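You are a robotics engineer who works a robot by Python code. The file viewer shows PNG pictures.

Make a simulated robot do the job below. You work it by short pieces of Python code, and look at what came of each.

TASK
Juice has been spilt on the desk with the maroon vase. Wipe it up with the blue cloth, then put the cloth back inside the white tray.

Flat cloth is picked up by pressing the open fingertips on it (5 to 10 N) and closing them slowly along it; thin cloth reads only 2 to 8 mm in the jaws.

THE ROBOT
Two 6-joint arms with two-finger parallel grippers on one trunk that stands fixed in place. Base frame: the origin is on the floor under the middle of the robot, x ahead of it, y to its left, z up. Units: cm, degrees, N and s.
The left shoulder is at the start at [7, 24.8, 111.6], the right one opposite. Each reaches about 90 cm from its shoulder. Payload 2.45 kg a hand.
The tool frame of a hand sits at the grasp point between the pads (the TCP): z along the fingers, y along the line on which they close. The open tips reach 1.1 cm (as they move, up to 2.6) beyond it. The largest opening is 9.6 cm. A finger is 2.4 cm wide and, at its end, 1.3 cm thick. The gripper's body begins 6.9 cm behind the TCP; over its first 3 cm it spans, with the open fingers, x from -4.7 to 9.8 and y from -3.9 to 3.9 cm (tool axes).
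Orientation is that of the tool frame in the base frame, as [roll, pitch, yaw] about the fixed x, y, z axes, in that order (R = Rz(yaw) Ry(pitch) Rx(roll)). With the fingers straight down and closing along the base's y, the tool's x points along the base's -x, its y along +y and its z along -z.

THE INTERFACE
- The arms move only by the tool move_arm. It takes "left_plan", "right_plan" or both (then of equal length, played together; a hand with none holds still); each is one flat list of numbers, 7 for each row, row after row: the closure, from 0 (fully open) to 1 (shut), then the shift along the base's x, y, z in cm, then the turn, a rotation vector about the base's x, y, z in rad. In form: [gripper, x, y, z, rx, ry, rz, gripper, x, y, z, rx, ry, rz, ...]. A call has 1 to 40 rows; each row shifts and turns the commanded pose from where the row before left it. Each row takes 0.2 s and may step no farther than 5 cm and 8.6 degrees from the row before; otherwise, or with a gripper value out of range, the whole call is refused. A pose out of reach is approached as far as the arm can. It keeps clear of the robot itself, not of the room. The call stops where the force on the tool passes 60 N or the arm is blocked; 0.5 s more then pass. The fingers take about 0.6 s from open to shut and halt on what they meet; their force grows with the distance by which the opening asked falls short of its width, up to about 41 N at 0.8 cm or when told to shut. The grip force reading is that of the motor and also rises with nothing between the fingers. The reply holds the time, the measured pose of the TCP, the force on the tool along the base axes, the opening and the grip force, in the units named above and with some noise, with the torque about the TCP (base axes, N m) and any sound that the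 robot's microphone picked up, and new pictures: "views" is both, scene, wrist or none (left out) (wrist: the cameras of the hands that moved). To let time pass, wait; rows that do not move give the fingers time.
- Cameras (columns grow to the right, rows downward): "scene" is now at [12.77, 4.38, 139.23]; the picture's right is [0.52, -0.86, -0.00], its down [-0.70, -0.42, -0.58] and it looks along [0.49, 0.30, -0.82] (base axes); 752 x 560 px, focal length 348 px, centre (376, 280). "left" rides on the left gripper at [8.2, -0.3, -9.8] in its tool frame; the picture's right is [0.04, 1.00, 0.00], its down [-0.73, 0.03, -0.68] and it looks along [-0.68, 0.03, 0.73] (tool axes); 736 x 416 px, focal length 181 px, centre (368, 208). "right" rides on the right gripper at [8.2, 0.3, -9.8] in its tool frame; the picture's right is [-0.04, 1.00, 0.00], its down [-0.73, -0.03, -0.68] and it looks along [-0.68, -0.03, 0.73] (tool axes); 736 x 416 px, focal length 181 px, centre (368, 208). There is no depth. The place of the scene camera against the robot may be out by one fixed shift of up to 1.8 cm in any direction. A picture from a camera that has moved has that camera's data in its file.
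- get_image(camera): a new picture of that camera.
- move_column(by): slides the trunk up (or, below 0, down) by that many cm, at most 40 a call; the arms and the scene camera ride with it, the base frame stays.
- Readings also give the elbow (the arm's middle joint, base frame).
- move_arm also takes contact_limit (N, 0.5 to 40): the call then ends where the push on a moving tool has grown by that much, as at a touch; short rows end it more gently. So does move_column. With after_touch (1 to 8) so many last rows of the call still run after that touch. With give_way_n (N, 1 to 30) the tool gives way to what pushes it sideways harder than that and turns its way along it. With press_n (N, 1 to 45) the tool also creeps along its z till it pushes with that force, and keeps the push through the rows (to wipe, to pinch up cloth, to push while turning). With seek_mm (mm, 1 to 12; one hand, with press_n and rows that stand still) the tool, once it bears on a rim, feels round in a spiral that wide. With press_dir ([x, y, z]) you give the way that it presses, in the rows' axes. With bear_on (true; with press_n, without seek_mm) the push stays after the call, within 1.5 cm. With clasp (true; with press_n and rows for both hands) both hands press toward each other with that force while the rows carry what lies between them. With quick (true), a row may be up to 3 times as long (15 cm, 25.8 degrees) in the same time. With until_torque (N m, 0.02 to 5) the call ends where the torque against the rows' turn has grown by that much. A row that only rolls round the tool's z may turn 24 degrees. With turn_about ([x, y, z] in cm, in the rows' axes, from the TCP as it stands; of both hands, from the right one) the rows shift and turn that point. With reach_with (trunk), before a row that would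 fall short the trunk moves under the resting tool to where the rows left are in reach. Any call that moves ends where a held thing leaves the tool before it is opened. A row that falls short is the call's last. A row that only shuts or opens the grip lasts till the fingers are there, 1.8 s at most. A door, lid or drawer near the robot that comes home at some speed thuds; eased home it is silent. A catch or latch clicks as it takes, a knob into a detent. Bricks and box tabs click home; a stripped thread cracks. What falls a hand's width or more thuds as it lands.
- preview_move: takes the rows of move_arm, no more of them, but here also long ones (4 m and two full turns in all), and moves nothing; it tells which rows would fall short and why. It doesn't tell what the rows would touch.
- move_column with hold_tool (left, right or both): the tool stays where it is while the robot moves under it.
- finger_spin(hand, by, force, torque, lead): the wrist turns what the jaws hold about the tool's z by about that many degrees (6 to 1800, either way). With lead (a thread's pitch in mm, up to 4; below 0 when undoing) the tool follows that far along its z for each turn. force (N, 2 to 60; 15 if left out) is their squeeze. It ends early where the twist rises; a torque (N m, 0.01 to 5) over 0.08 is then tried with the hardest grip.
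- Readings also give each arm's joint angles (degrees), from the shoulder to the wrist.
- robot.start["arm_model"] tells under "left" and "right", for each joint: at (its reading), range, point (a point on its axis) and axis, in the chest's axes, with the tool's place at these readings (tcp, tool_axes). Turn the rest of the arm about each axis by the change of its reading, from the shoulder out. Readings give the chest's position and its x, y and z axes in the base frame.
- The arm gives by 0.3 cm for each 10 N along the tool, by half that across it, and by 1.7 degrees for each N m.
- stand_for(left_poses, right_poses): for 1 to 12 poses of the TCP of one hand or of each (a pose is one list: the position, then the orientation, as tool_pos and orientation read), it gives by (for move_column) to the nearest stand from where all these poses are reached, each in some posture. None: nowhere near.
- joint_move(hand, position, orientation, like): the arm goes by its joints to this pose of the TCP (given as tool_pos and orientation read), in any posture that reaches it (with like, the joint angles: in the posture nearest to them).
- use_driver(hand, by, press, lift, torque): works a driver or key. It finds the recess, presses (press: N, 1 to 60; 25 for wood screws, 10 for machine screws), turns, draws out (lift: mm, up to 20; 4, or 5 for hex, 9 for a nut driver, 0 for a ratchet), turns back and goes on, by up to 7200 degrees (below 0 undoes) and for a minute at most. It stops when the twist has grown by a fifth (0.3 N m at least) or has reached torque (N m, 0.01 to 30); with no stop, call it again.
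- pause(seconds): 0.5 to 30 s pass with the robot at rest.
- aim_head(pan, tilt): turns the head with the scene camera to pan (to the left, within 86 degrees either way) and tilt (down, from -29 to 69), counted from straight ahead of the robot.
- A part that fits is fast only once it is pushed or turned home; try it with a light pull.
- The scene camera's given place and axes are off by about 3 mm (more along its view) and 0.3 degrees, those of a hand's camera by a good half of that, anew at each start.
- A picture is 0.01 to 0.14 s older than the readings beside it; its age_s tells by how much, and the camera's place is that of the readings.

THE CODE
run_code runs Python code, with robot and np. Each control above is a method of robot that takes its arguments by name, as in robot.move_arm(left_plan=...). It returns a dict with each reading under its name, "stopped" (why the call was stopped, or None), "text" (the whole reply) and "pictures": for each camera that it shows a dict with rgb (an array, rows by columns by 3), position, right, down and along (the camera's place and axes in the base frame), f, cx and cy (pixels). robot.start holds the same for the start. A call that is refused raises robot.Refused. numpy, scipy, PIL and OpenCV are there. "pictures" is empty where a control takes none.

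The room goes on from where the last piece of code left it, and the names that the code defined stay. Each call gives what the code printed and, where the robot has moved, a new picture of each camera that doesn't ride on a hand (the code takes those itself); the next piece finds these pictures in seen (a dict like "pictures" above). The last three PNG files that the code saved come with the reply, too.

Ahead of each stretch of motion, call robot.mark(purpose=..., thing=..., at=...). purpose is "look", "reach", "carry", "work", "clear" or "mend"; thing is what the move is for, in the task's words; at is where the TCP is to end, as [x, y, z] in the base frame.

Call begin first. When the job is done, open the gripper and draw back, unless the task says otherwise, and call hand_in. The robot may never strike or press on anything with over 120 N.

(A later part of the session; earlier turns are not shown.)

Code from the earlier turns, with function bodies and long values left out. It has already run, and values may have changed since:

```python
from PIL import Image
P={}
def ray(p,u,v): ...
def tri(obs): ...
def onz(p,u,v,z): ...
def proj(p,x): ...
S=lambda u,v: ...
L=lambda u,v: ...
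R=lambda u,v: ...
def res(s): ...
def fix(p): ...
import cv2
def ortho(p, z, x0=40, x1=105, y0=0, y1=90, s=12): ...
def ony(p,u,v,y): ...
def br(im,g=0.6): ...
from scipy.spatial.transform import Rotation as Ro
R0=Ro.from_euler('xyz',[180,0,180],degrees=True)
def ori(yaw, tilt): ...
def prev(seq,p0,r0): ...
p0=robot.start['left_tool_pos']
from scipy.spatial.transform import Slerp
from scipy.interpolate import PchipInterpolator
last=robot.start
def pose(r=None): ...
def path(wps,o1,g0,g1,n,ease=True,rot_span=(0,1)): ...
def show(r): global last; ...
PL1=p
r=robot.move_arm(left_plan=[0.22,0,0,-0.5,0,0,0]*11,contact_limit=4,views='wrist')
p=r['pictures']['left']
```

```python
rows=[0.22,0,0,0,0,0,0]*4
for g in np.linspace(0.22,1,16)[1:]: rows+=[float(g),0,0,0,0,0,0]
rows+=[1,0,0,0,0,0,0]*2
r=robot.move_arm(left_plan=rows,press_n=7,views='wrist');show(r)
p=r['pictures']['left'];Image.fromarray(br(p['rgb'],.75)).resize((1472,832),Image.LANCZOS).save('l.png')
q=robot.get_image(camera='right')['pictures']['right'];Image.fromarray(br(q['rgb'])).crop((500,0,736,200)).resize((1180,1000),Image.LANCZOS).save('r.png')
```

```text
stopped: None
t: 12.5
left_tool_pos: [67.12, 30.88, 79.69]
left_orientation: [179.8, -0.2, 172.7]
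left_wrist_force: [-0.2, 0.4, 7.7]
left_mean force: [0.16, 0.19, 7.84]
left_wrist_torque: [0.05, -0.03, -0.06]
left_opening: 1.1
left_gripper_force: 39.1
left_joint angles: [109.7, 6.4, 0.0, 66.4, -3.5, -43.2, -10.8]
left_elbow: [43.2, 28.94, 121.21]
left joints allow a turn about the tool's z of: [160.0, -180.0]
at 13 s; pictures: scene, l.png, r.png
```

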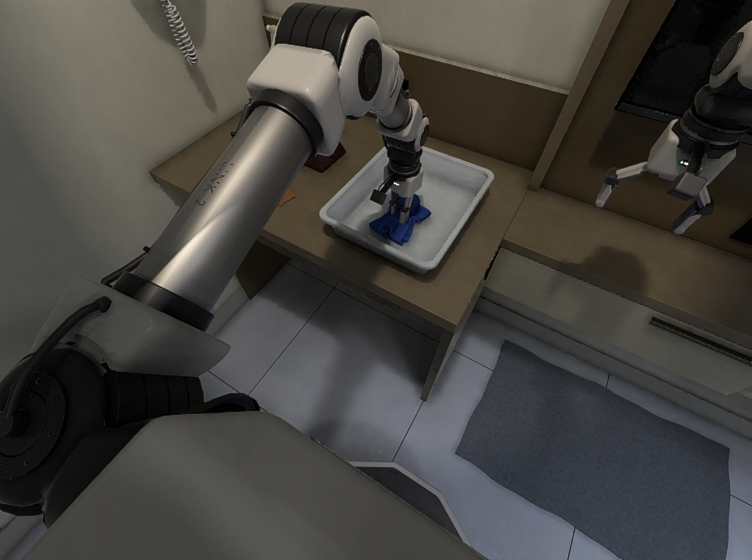

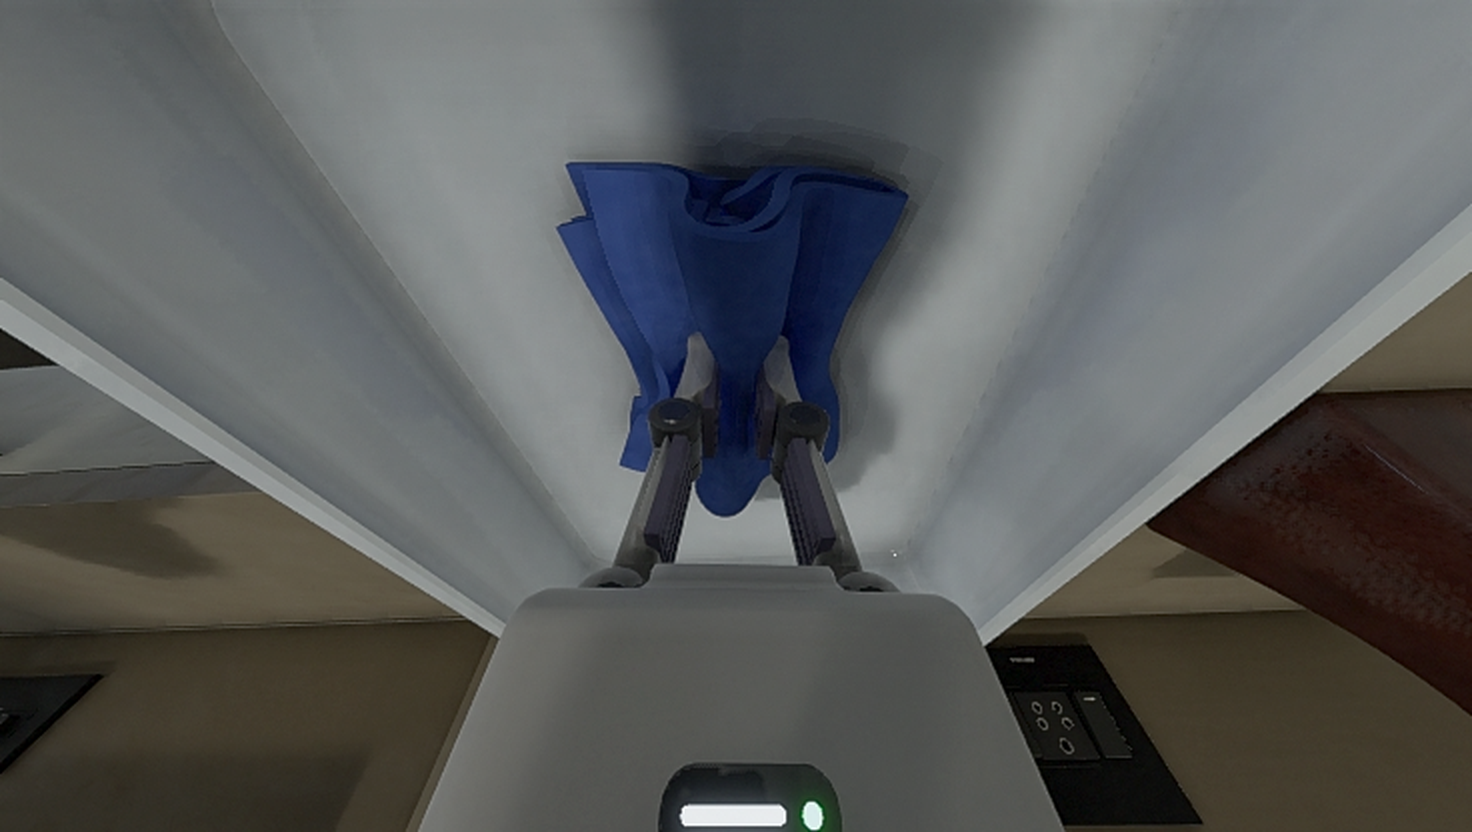

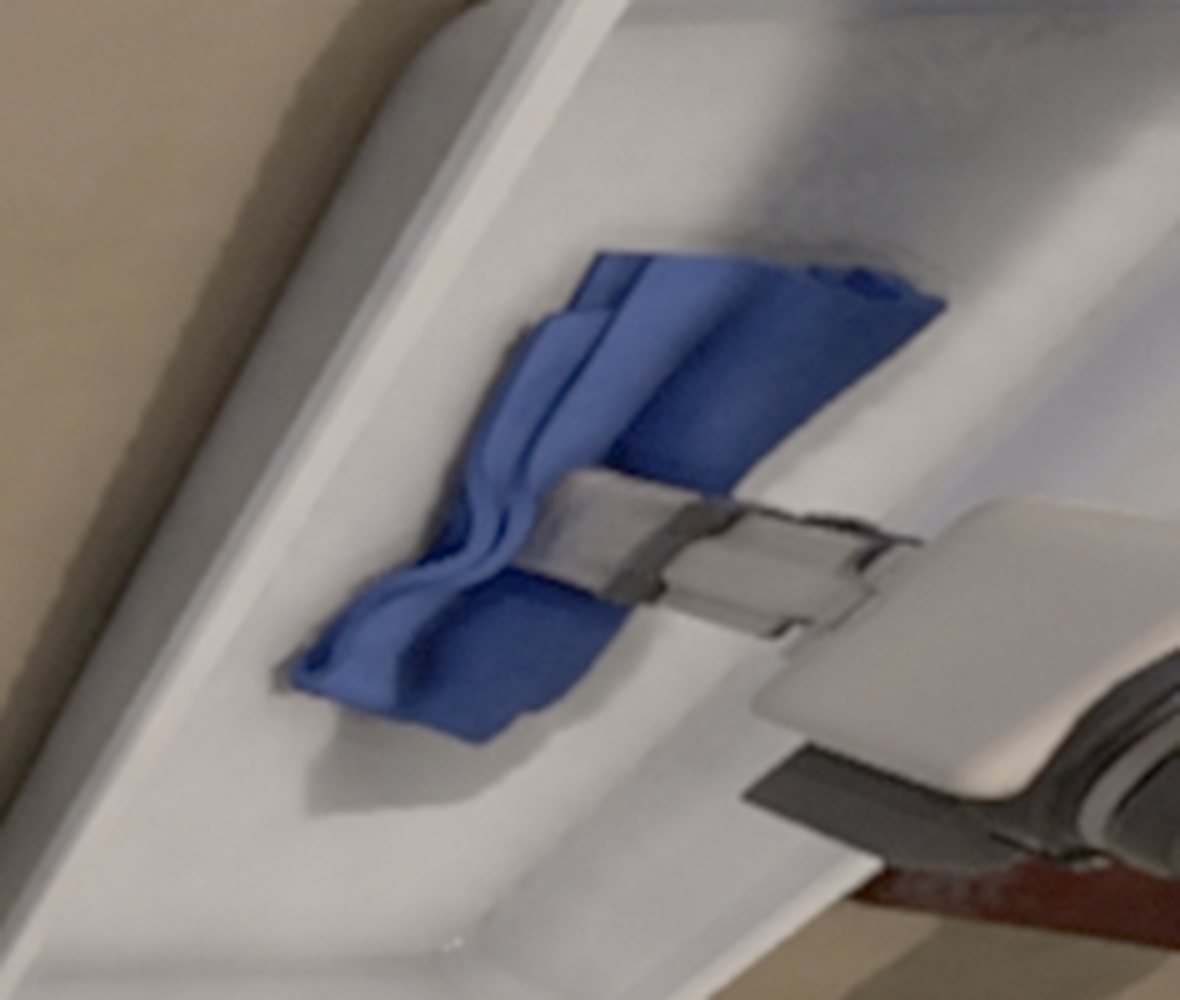

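```python
robot.mark(purpose='carry',thing='blue cloth',at=[58,59,80])
r=robot.move_arm(left_plan=path([[67,31,87],[65,35,94]],ori(3,4),1,1,9,rot_span=(0.35,1)),views='wrist');show(r)
p=r['pictures']['left'];Image.fromarray(br(p['rgb'],.75)).resize((1472,832),Image.LANCZOS).save('l.png');PL2=p
q=robot.get_image(camera='right')['pictures']['right'];Image.fromarray(br(q['rgb'])).crop((500,0,736,300)).resize((944,1200),Image.LANCZOS).save('r.png')
```

```text
stopped: None
t: 14.8
left_tool_pos: [65.15, 35.15, 93.72]
left_orientation: [-179.6, 4.0, -177.0]
left_wrist_force: [-0.7, 0.3, 0.8]
left_wrist_torque: [0.07, 0.01, -0.18]
left_opening: 1.08
left_gripper_force: 38.3
left_joint angles: [129.3, 12.7, 0.0, 79.1, -10.2, -45.7, -0.3]
left_elbow: [37.32, 33.12, 132.38]
left joints allow a turn about the tool's z of: [170.0, -170.0]
at 15 s; pictures: scene, l.png, r.png
```

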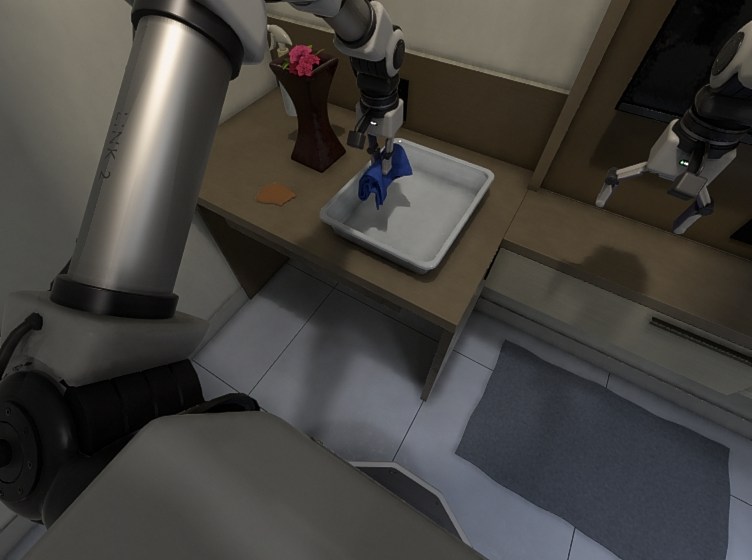

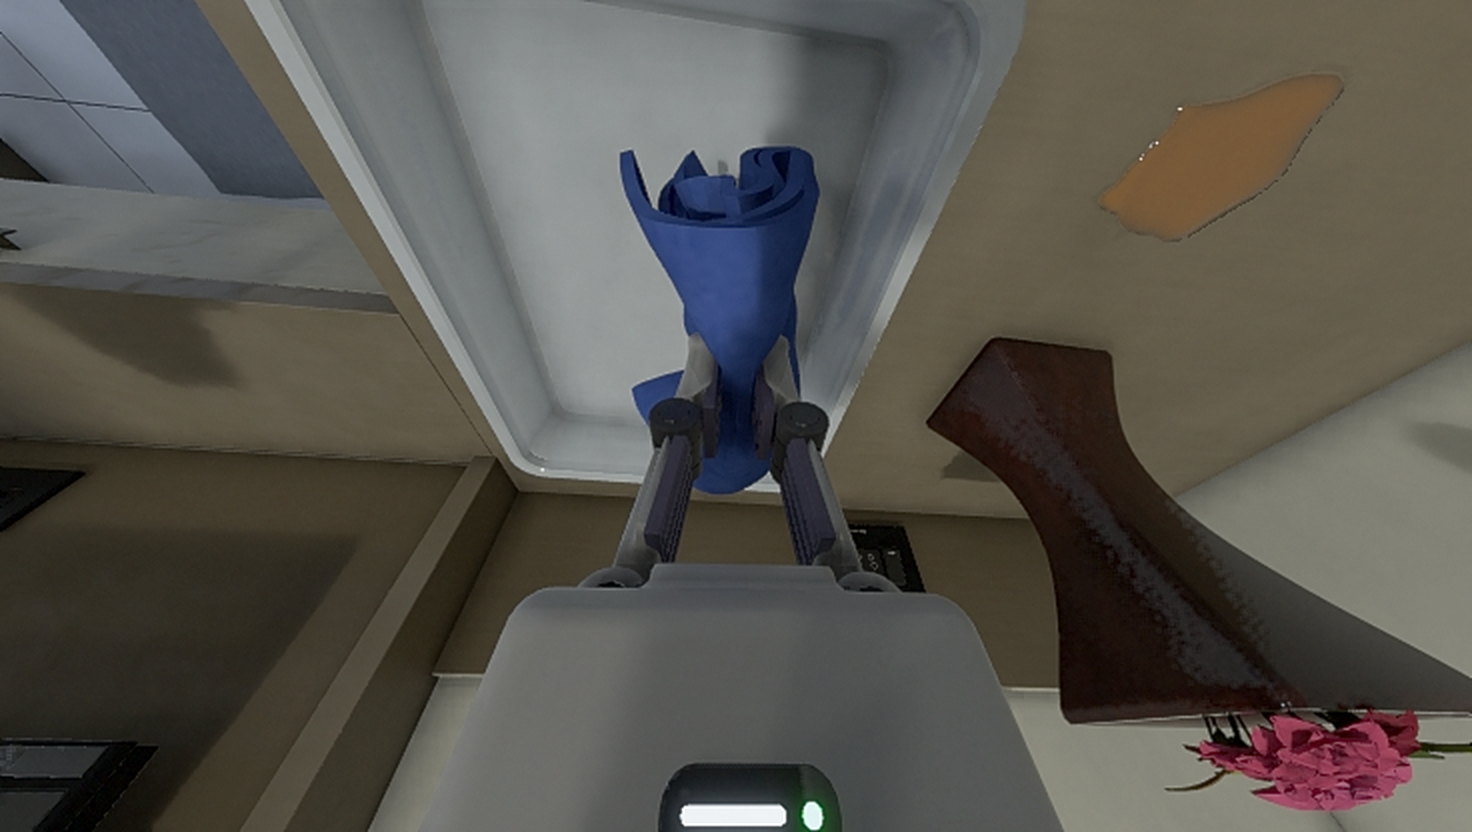

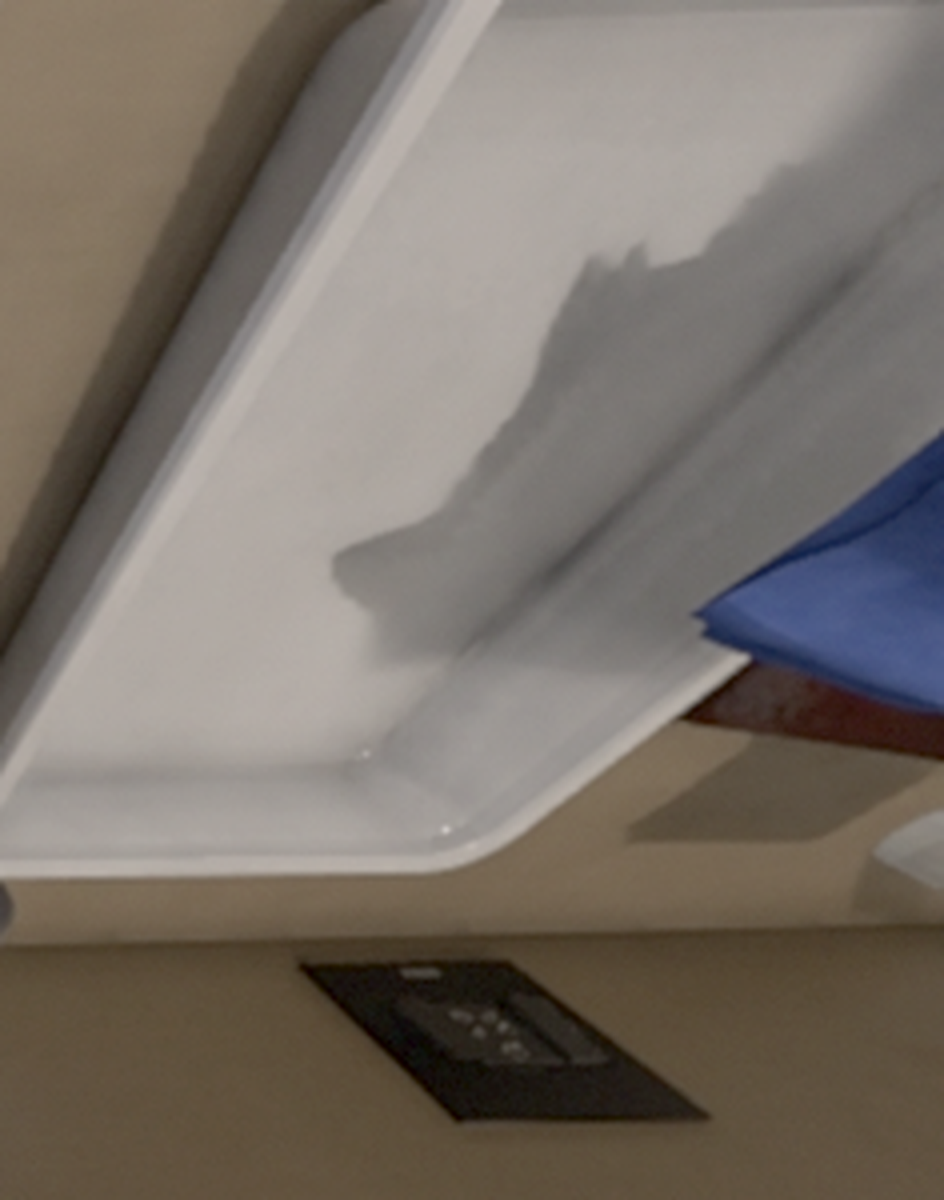

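```python
SC2=fix(seen['scene'])
Image.fromarray(np.hstack([ortho(SC2,75.9,44,80,44,90,16),ortho(PL2,75.9,44,80,44,90,16)])).save('o1.png')
Image.fromarray(br(seen['scene']['rgb'])).crop((180,10,420,250)).resize((960,960),Image.LANCZOS).save('s.png')
print('flower',tri([(SC2,303,60),(PL2,1335/2,765/2)]))
def ori2(yaw,side,fwd=0):
    return Ro.from_euler('z',yaw,degrees=True)*Ro.from_euler('y',-fwd,degrees=True)*Ro.from_euler('x',side,degrees=True)*R0
print(ori2(0,18).as_matrix().round(2))
p0,o0=pose()
for y,s,f in ((0,12,4),(0,15,4),(0,18,4),(0,18,0)):
    o=ori2(y,s,f)
    print(y,s,f,prev([(1,[59,52,92],o),(1,[59,57,83],o),(1,[59,57,79],o),(1,[59,72,79],o),(1,[62.5,72,79],o),(1,[62.5,57,79],o),(1,[56,57,79],o),(1,[56,72,79],o)],p0,o0))
```

```text
flower (array([ 75.36,  61.95, 103.09]), [0.03, 0.03])
[[-1.    0.    0.  ]
 [ 0.    0.95  0.31]
 [ 0.    0.31 -0.95]]
0 12 4 left hand would fall short: row 5 (row 5: the arm is stretched; short by 0.9 cm and 0.0 degrees; another posture of the arm reaches the last pose; with reach_with the robot looks for a place from which the rows are in reach)
0 15 4 every row is in reach
0 18 4 every row is in reach
0 18 0 left hand would fall short: row 5 (row 5: the arm is stretched; short by 0.8 cm and 0.0 degrees; another posture of the arm reaches the last pose; with reach_with the robot looks for a place from which the rows are in reach)
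at 15 s; pictures: scene, o1.png, s.png
```

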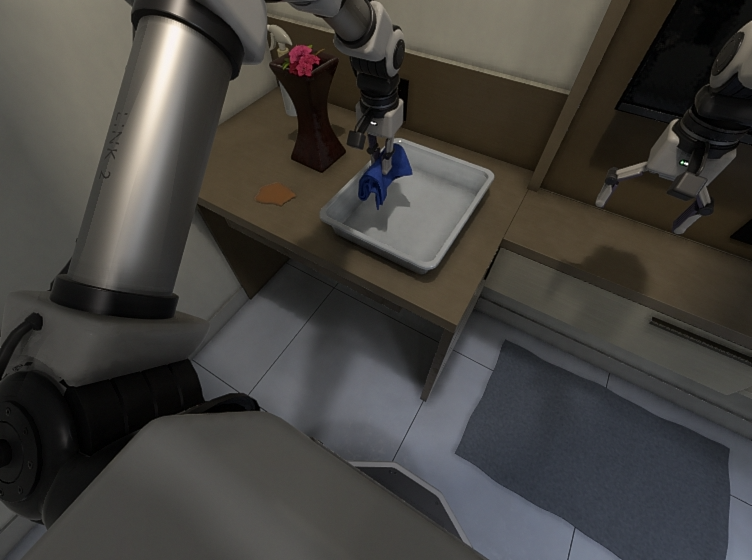

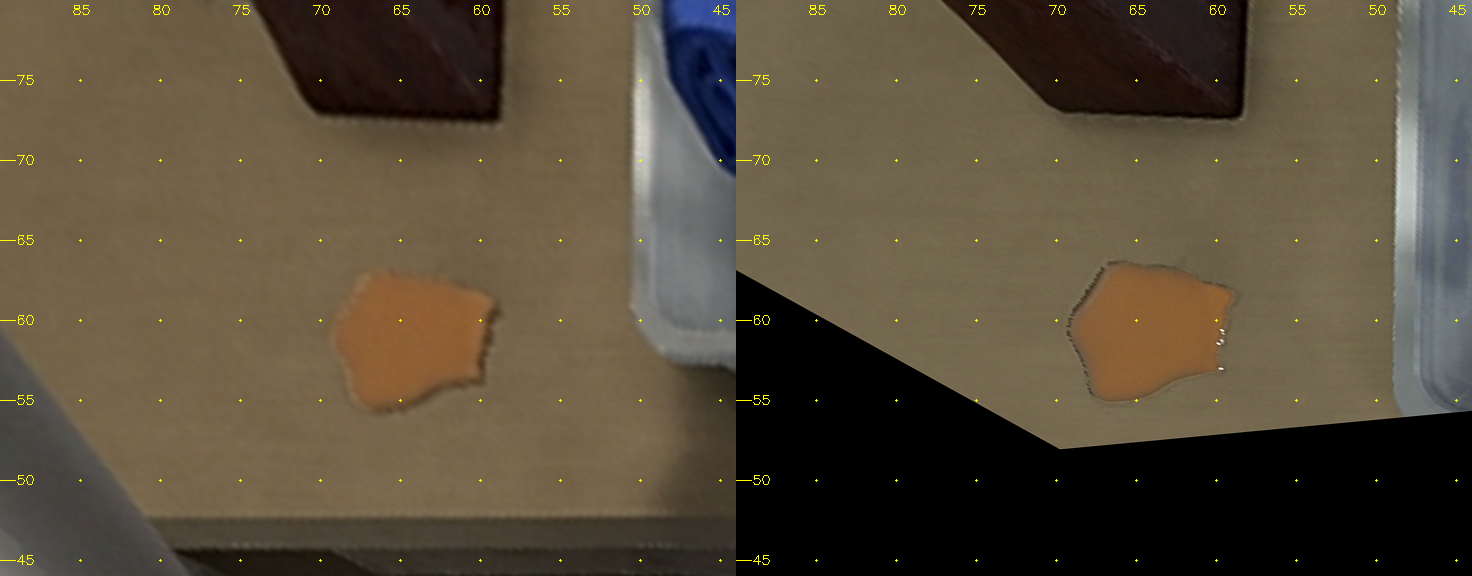

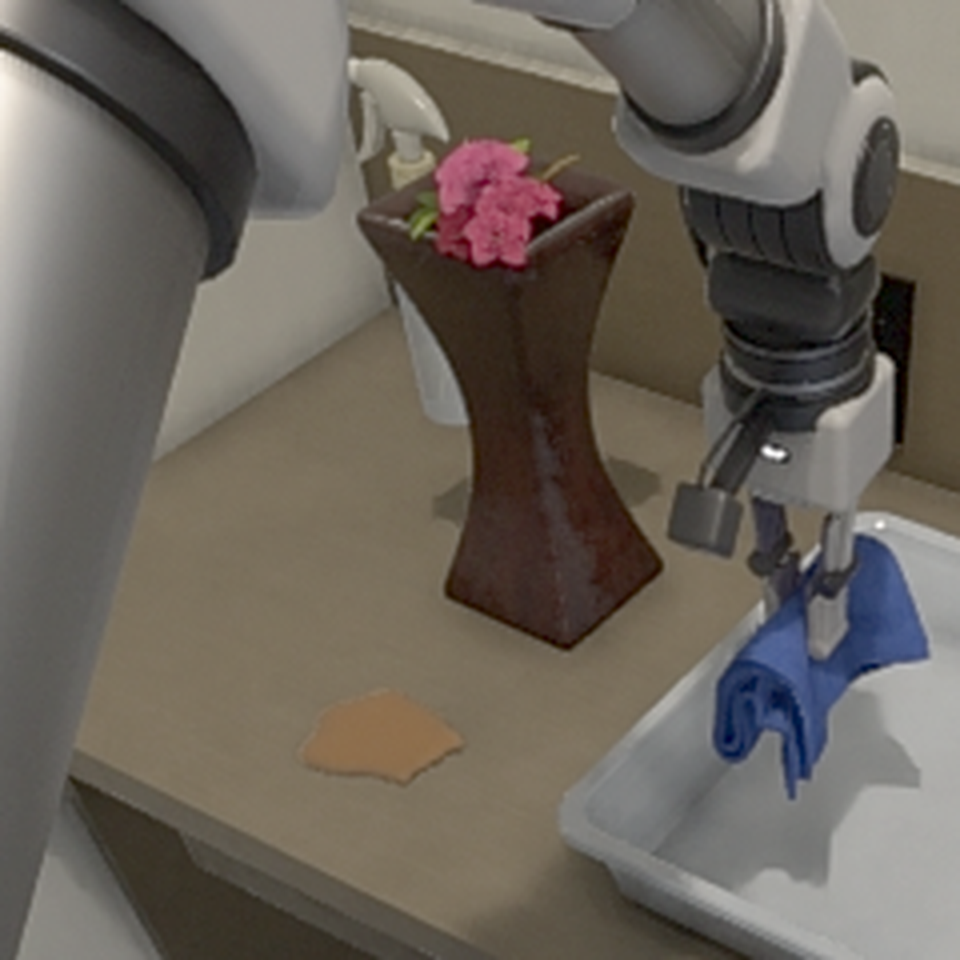

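```python
OW=ori2(0,17,6)
robot.mark(purpose='carry',thing='blue cloth',at=[58.8,56.5,79.3])
r=robot.move_arm(left_plan=path([[61,47,93],[59,54.5,89.5],[58.8,56.5,83]],OW,1,1,12,rot_span=(0,0.8)),views='wrist');show(r)
p=r['pictures']['left'];Image.fromarray(br(p['rgb'],.75)).resize((1472,832),Image.LANCZOS).save('l0.png');PL3=p
r=robot.move_arm(left_plan=[1,0,0,-0.5,0,0,0]*10,contact_limit=5,views='wrist');show(r)
p=r['pictures']['left'];Image.fromarray(br(p['rgb'],.75)).resize((1472,832),Image.LANCZOS).save('l.png')
```

```text
stopped: None
t: 17.7
left_tool_pos: [58.63, 56.43, 82.67]
left_orientation: [163.1, 6.0, -179.5]
left_wrist_force: [-0.1, -0.2, -0.2]
left_wrist_torque: [-0.15, 0.0, -0.04]
left_opening: 1.08
left_gripper_force: 37.4
left_joint angles: [122.1, 34.4, 0.0, 82.3, -58.4, -34.1, 18.5]
left_elbow: [34.81, 46.19, 125.48]
left joints allow a turn about the tool's z of: [190.0, -150.0]
stopped: stopped in row 8 (left hand): the force on the tool changed by as much as was asked; the commanded pose now lies on the row's line, as far along as the tool got
t: 19.8
left_tool_pos: [58.5, 56.58, 80.18]
left_orientation: [162.8, 6.1, -179.6]
left_wrist_force: [-0.2, -0.1, 3.8]
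left_wrist_torque: [-0.22, 0.0, 0.02]
left_opening: 1.08
left_gripper_force: 37.0
left_joint angles: [118.5, 33.9, 0.0, 81.2, -59.0, -31.4, 20.0]
left_elbow: [35.88, 45.96, 123.81]
left joints allow a turn about the tool's z of: [190.0, -150.0]
stopped in row 8 (left hand): the force on the tool changed by as much as was asked; the commanded pose now lies on the row's line, as far along as the tool got
at 20 s; pictures: scene, l0.png, l.png
```

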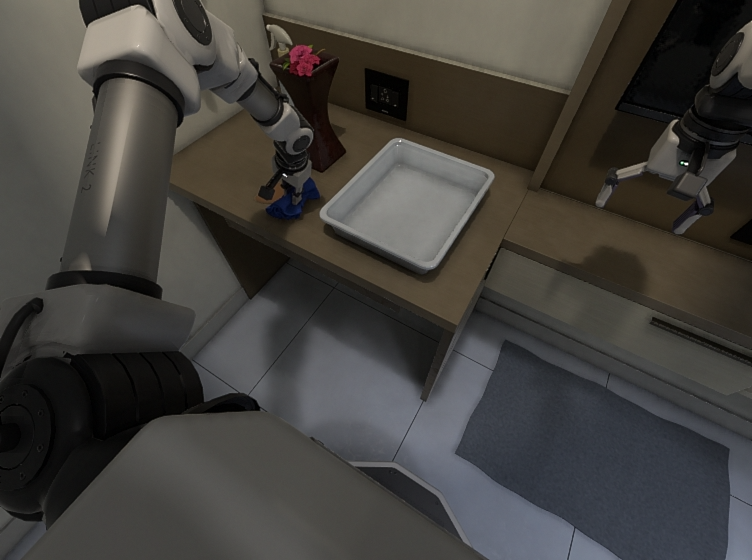

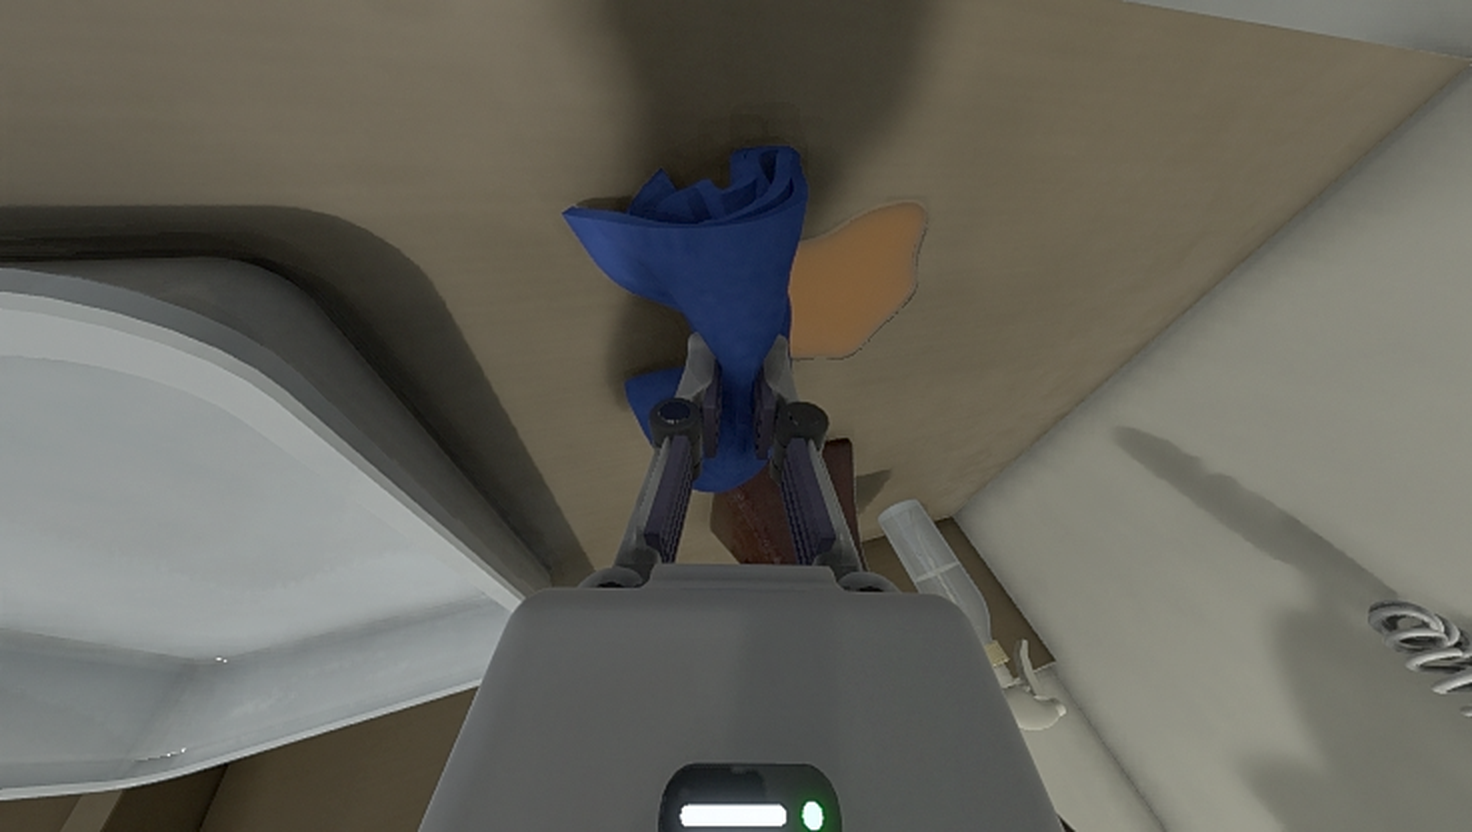

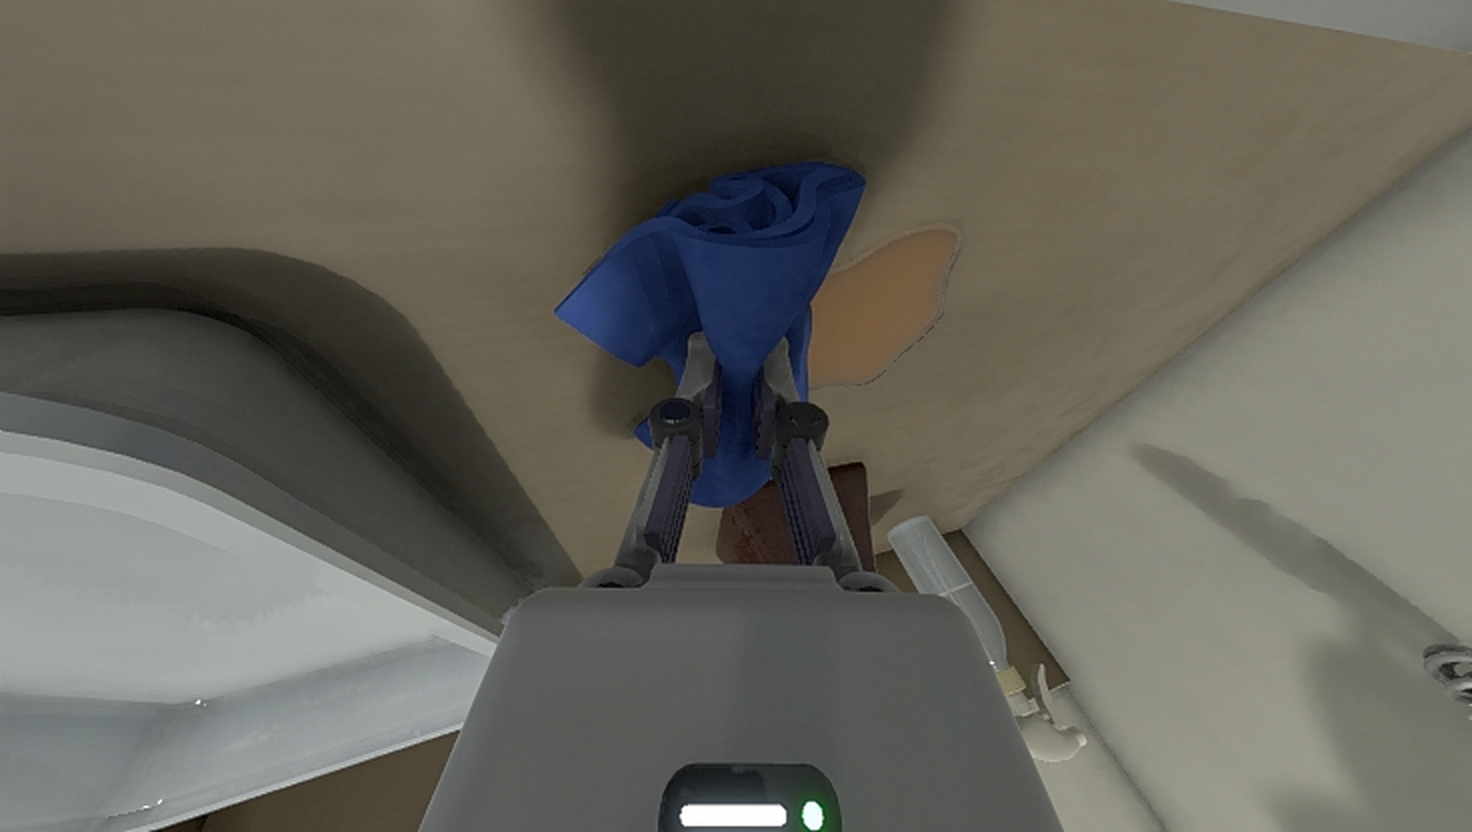

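```python
robot.mark(purpose='work',thing='spilt juice',at=[58.8,72,79.6])
def stroke(d,n):
    t=np.linspace(0,1,n+1);t=0.5*t+0.5*(3*t**2-2*t**3)
    rows=[]
    for a in np.diff(t): rows+=[1,float(d[0]*a),float(d[1]*a),0,0,0,0]
    return rows
r=robot.move_arm(left_plan=stroke([0.3,15.4],20),press_n=7,press_dir=[0,0,-1],views='both');show(r)
p=r['pictures']['left'];Image.fromarray(br(p['rgb'],.75)).resize((1472,832),Image.LANCZOS).save('l.png')
Image.fromarray(br(r['pictures']['scene']['rgb'])).crop((180,100,360,250)).resize((1080,900),Image.LANCZOS).save('s.png')
```

```text
stopped: None
t: 24.2
left_tool_pos: [58.83, 71.62, 80.05]
left_orientation: [163.1, 6.3, -179.8]
left_wrist_force: [0.7, -4.8, 6.7]
left_wrist_torque: [-0.3, -0.04, -0.05]
left_opening: 1.08
left_gripper_force: 37.9
left_joint angles: [105.8, 42.5, 0.0, 49.2, -30.1, -39.8, -20.5]
left_elbow: [34.44, 50.06, 116.2]
left joints allow a turn about the tool's z of: [150.0, -190.0]
at 24 s; pictures: scene, l.png, s.png
```

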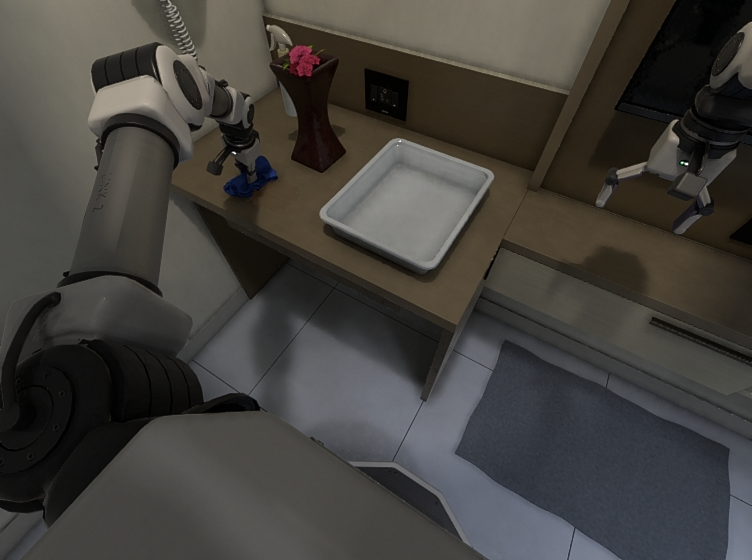

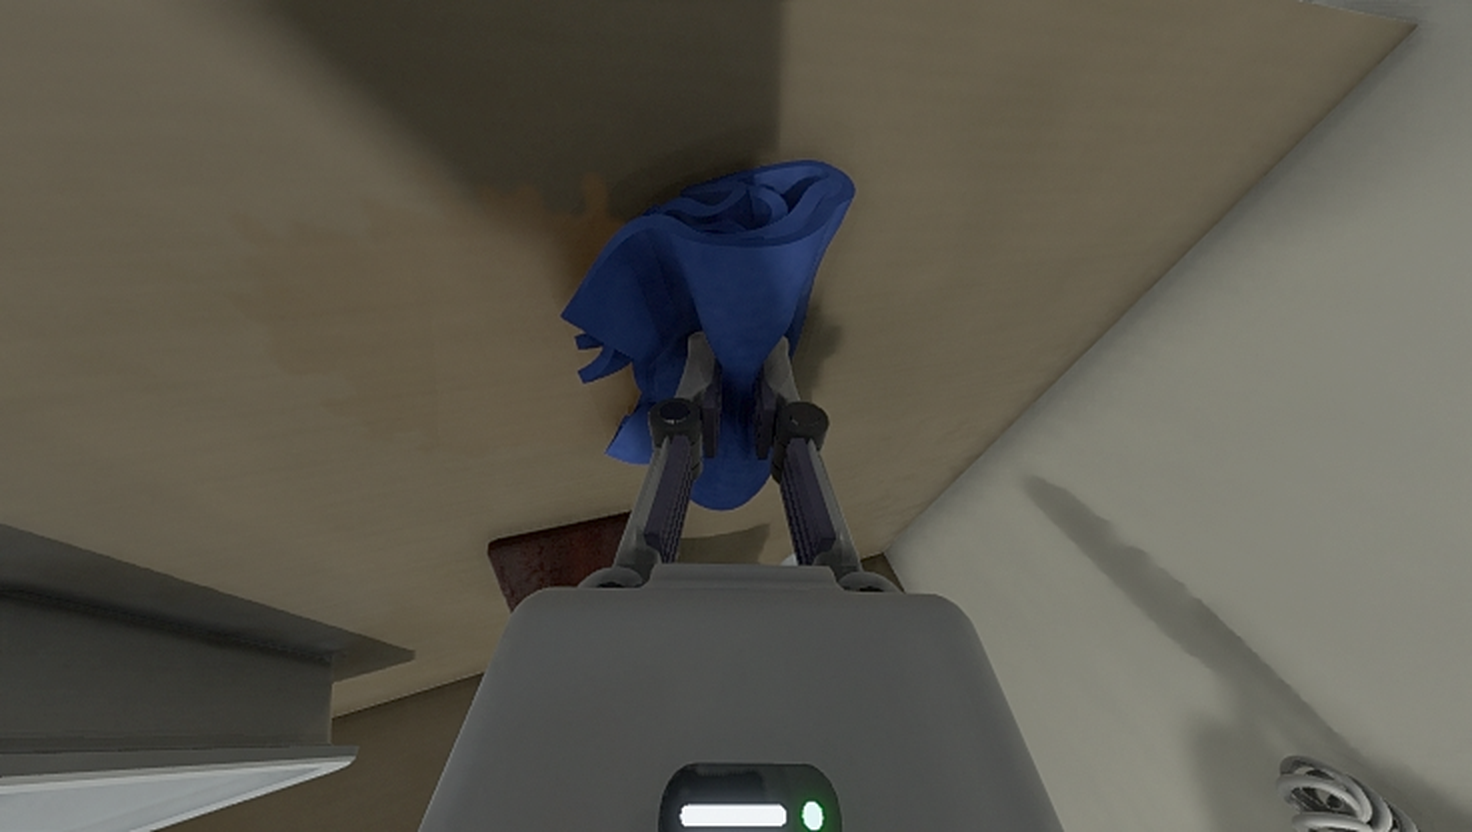

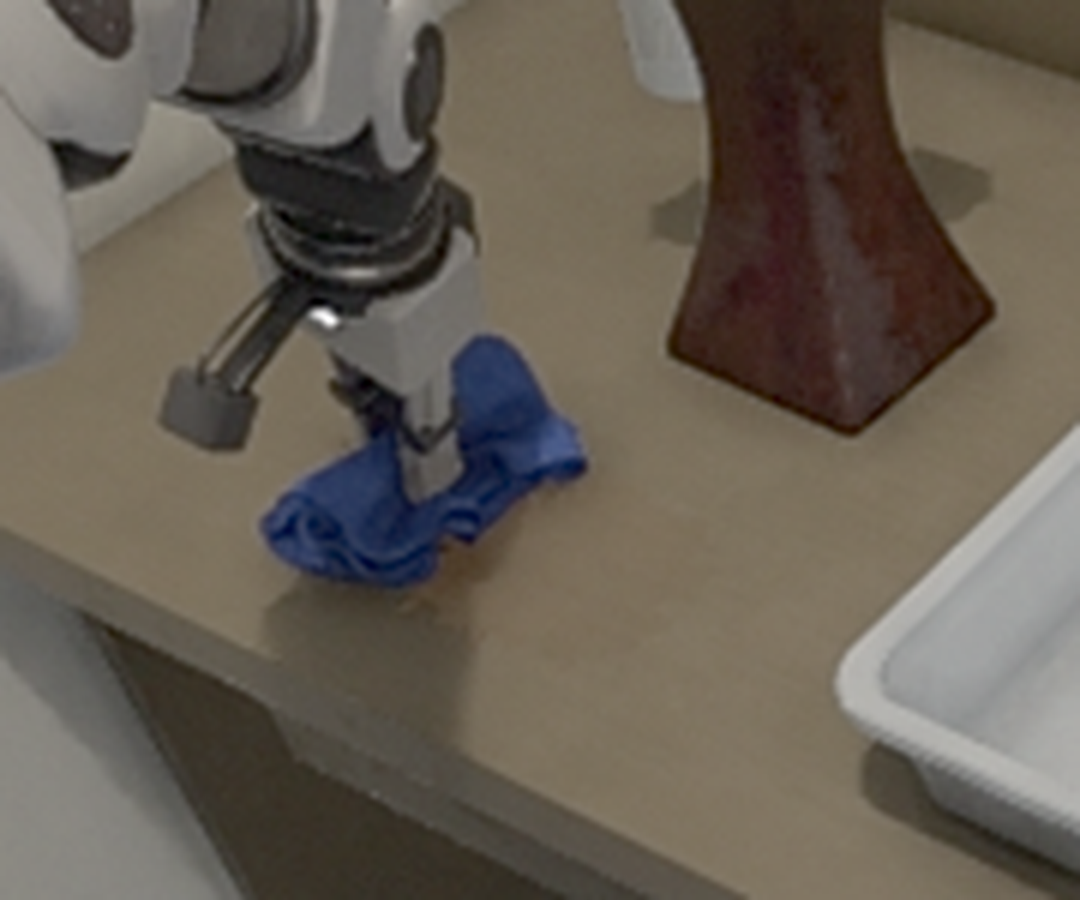

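```python
def ortho_raw(p,z,x0,x1,y0,y1,s):
    xs=np.arange(x1,x0,-1/s);ys=np.arange(y1,y0,-1/s)
    X,Y=np.meshgrid(xs,ys,indexing='ij')
    D=np.stack([X,Y,np.full_like(X,z)],-1)-p['position']
    zz=D@p['along'];u=p['cx']+p['f']*(D@p['right'])/zz;v=p['cy']+p['f']*(D@p['down'])/zz
    u[zz<0]=-1
    return cv2.remap(np.ascontiguousarray(p['rgb']).astype(np.float32),(u-.5).astype(np.float32),(v-.5).astype(np.float32),cv2.INTER_LINEAR)
def avg(cam,n=5):
    ps=[robot.get_image(camera=cam)['pictures'][cam] for _ in range(n)]
    q=dict(ps[-1]);q['rgb']=np.mean([p['rgb'].astype(np.float32) for p in ps],0)
    return fix(q) if cam=='scene' else q
def film(p,x0=45,x1=75,y0=46,y1=84,s=18):
    im=ortho_raw(p,75.9,x0,x1,y0,y1,s);b=cv2.GaussianBlur(im,(0,0),2)
    c=(b[...,0]-b[...,1])/(b[...,0]+b[...,1]+1)
    ok=(b[...,0]>b[...,2]*1.15)
    m=np.median(c[ok])
    v=np.clip((c-m+0.02)/0.08,0,1)
    h=cv2.applyColorMap((v*255).astype(np.uint8),cv2.COLORMAP_TURBO)[...,::-1].copy()
    a=np.clip(im*2,0,255).astype(np.uint8)
    for I in (a,h):
        for x in range(int(np.ceil(x0/5)*5),x1,5):
            r_=int((x1-x)*s);cv2.putText(I,str(x),(2,r_+4),0,.45,(255,255,255))
            for y in range(int(np.ceil(y0/5)*5),y1,5): cv2.circle(I,(int((y1-y)*s),r_),1,(255,255,255),-1)
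        for y in range(int(np.ceil(y0/5)*5),y1,5): cv2.putText(I,str(y),(int((y1-y)*s)-8,14),0,.45,(255,255,255))
    return np.hstack([a,h])
Image.fromarray(np.vstack([film(avg('left',3)),film(avg('scene',3))])).save('f.png')
p0,o0=pose()
print(prev([(1,[57,75,80],OW),(1,[56,75,80],OW),(1,[56,55,80],OW),(1,[61.5,56,80],OW),(1,[61.5,74,80],OW),(1,[59,77,80],OW)],p0,o0))
```

```text
every row is in reach
at 24 s; pictures: scene, f.png
```

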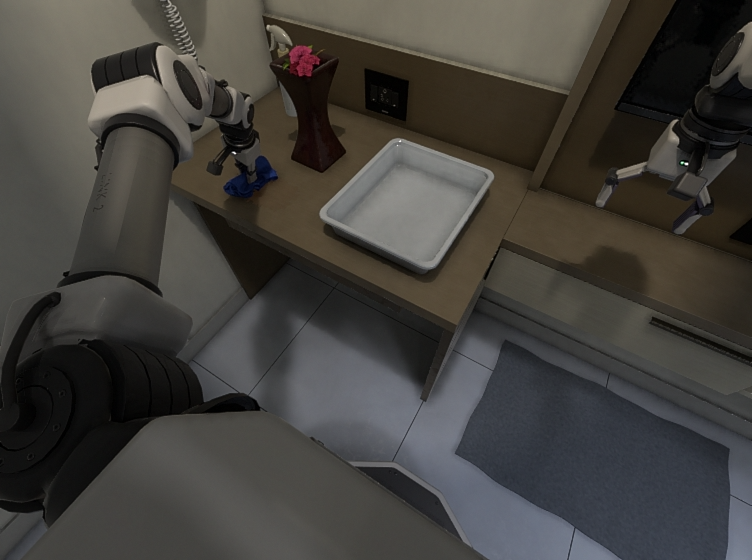

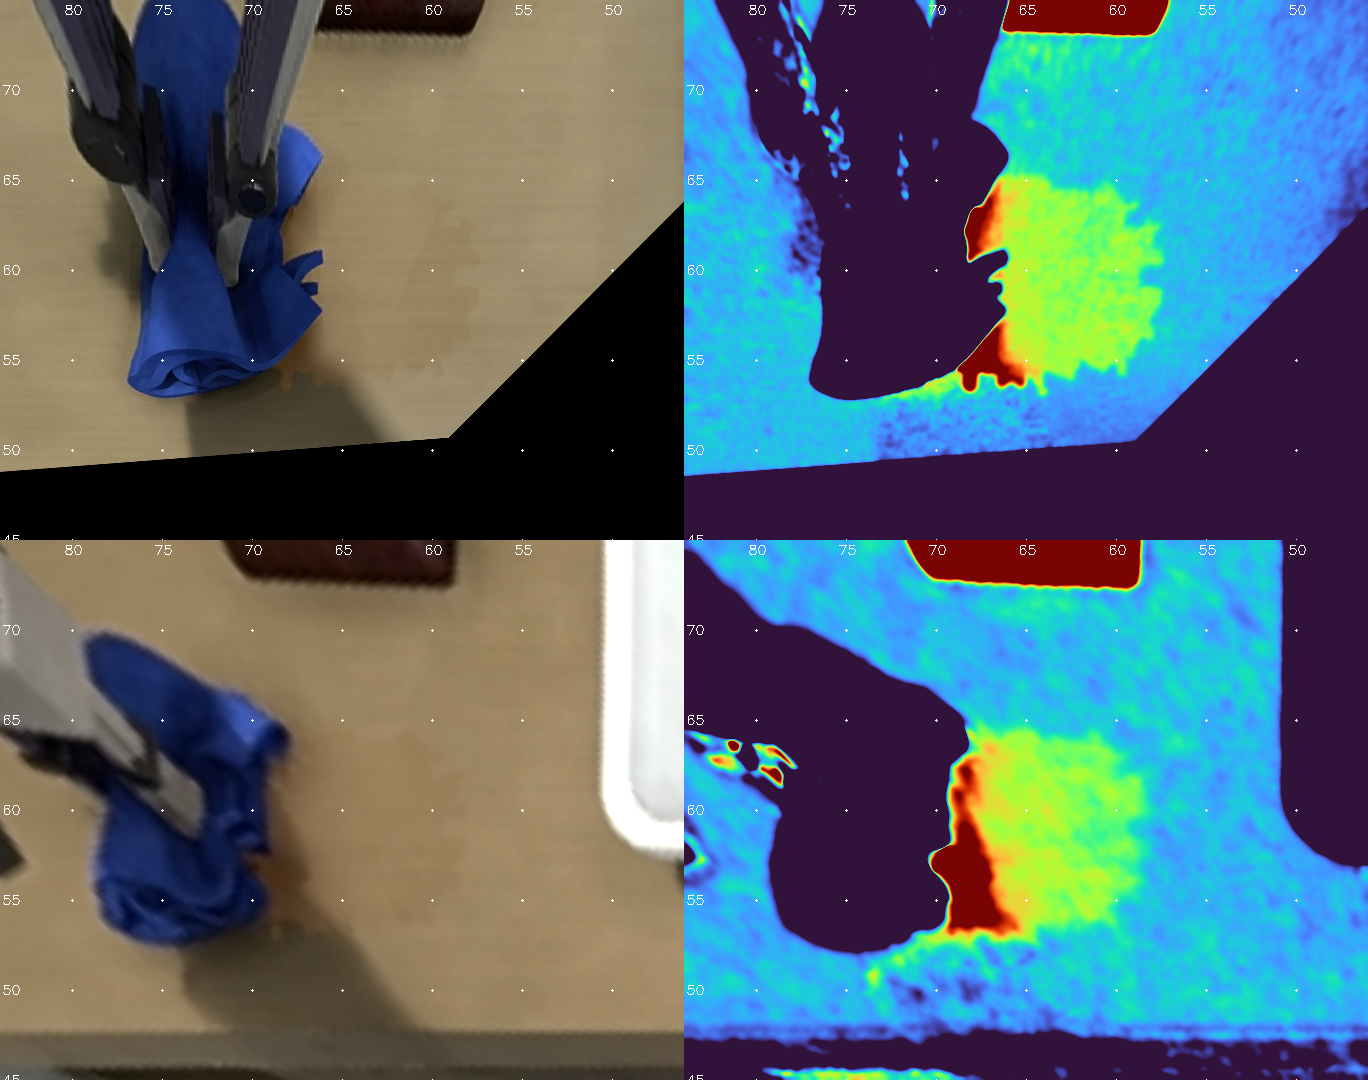

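```python
from scipy.interpolate import CubicSpline
def wipe(wps,speed=4.5):
    p0,_=pose();W=np.array([p0[:2]]+wps,float)
    s=np.r_[0,np.cumsum(np.linalg.norm(np.diff(W,axis=0),axis=1))]
    f=PchipInterpolator(s,W);n=min(40,int(np.ceil(s[-1]/speed/0.2)))
    Q=f(np.linspace(0,s[-1],n+1));rows=[]
    for d in np.diff(Q,axis=0): rows+=[1,float(d[0]),float(d[1]),0,0,0,0]
    return rows
robot.mark(purpose='work',thing='spilt juice',at=[57.3,55.5,80])
r=robot.move_arm(left_plan=wipe([[58.5,73.8],[57.6,74.6],[56.8,73.5],[56.8,64],[57.3,55]],4),press_n=8,press_dir=[0,0,-1],views='wrist');show(r)
p=r['pictures']['left'];Image.fromarray(br(p['rgb'],.75)).resize((1472,832),Image.LANCZOS).save('l.png')
Image.fromarray(np.vstack([film(avg('left',3)),film(avg('scene',3))])).save('f.png')
```

```text
stopped: None
t: 30.8
left_tool_pos: [57.44, 55.45, 79.77]
left_orientation: [162.5, 6.4, -179.6]
left_wrist_force: [-0.7, 3.4, 9.1]
left_wrist_torque: [0.03, -0.01, 0.01]
left_opening: 1.08
left_gripper_force: 36.9
left_joint angles: [119.2, 33.9, 0.0, 85.0, -64.9, -30.3, 26.6]
left_elbow: [35.75, 45.76, 124.08]
left joints allow a turn about the tool's z of: [190.0, -140.0]
at 31 s; pictures: scene, l.png, f.png
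```

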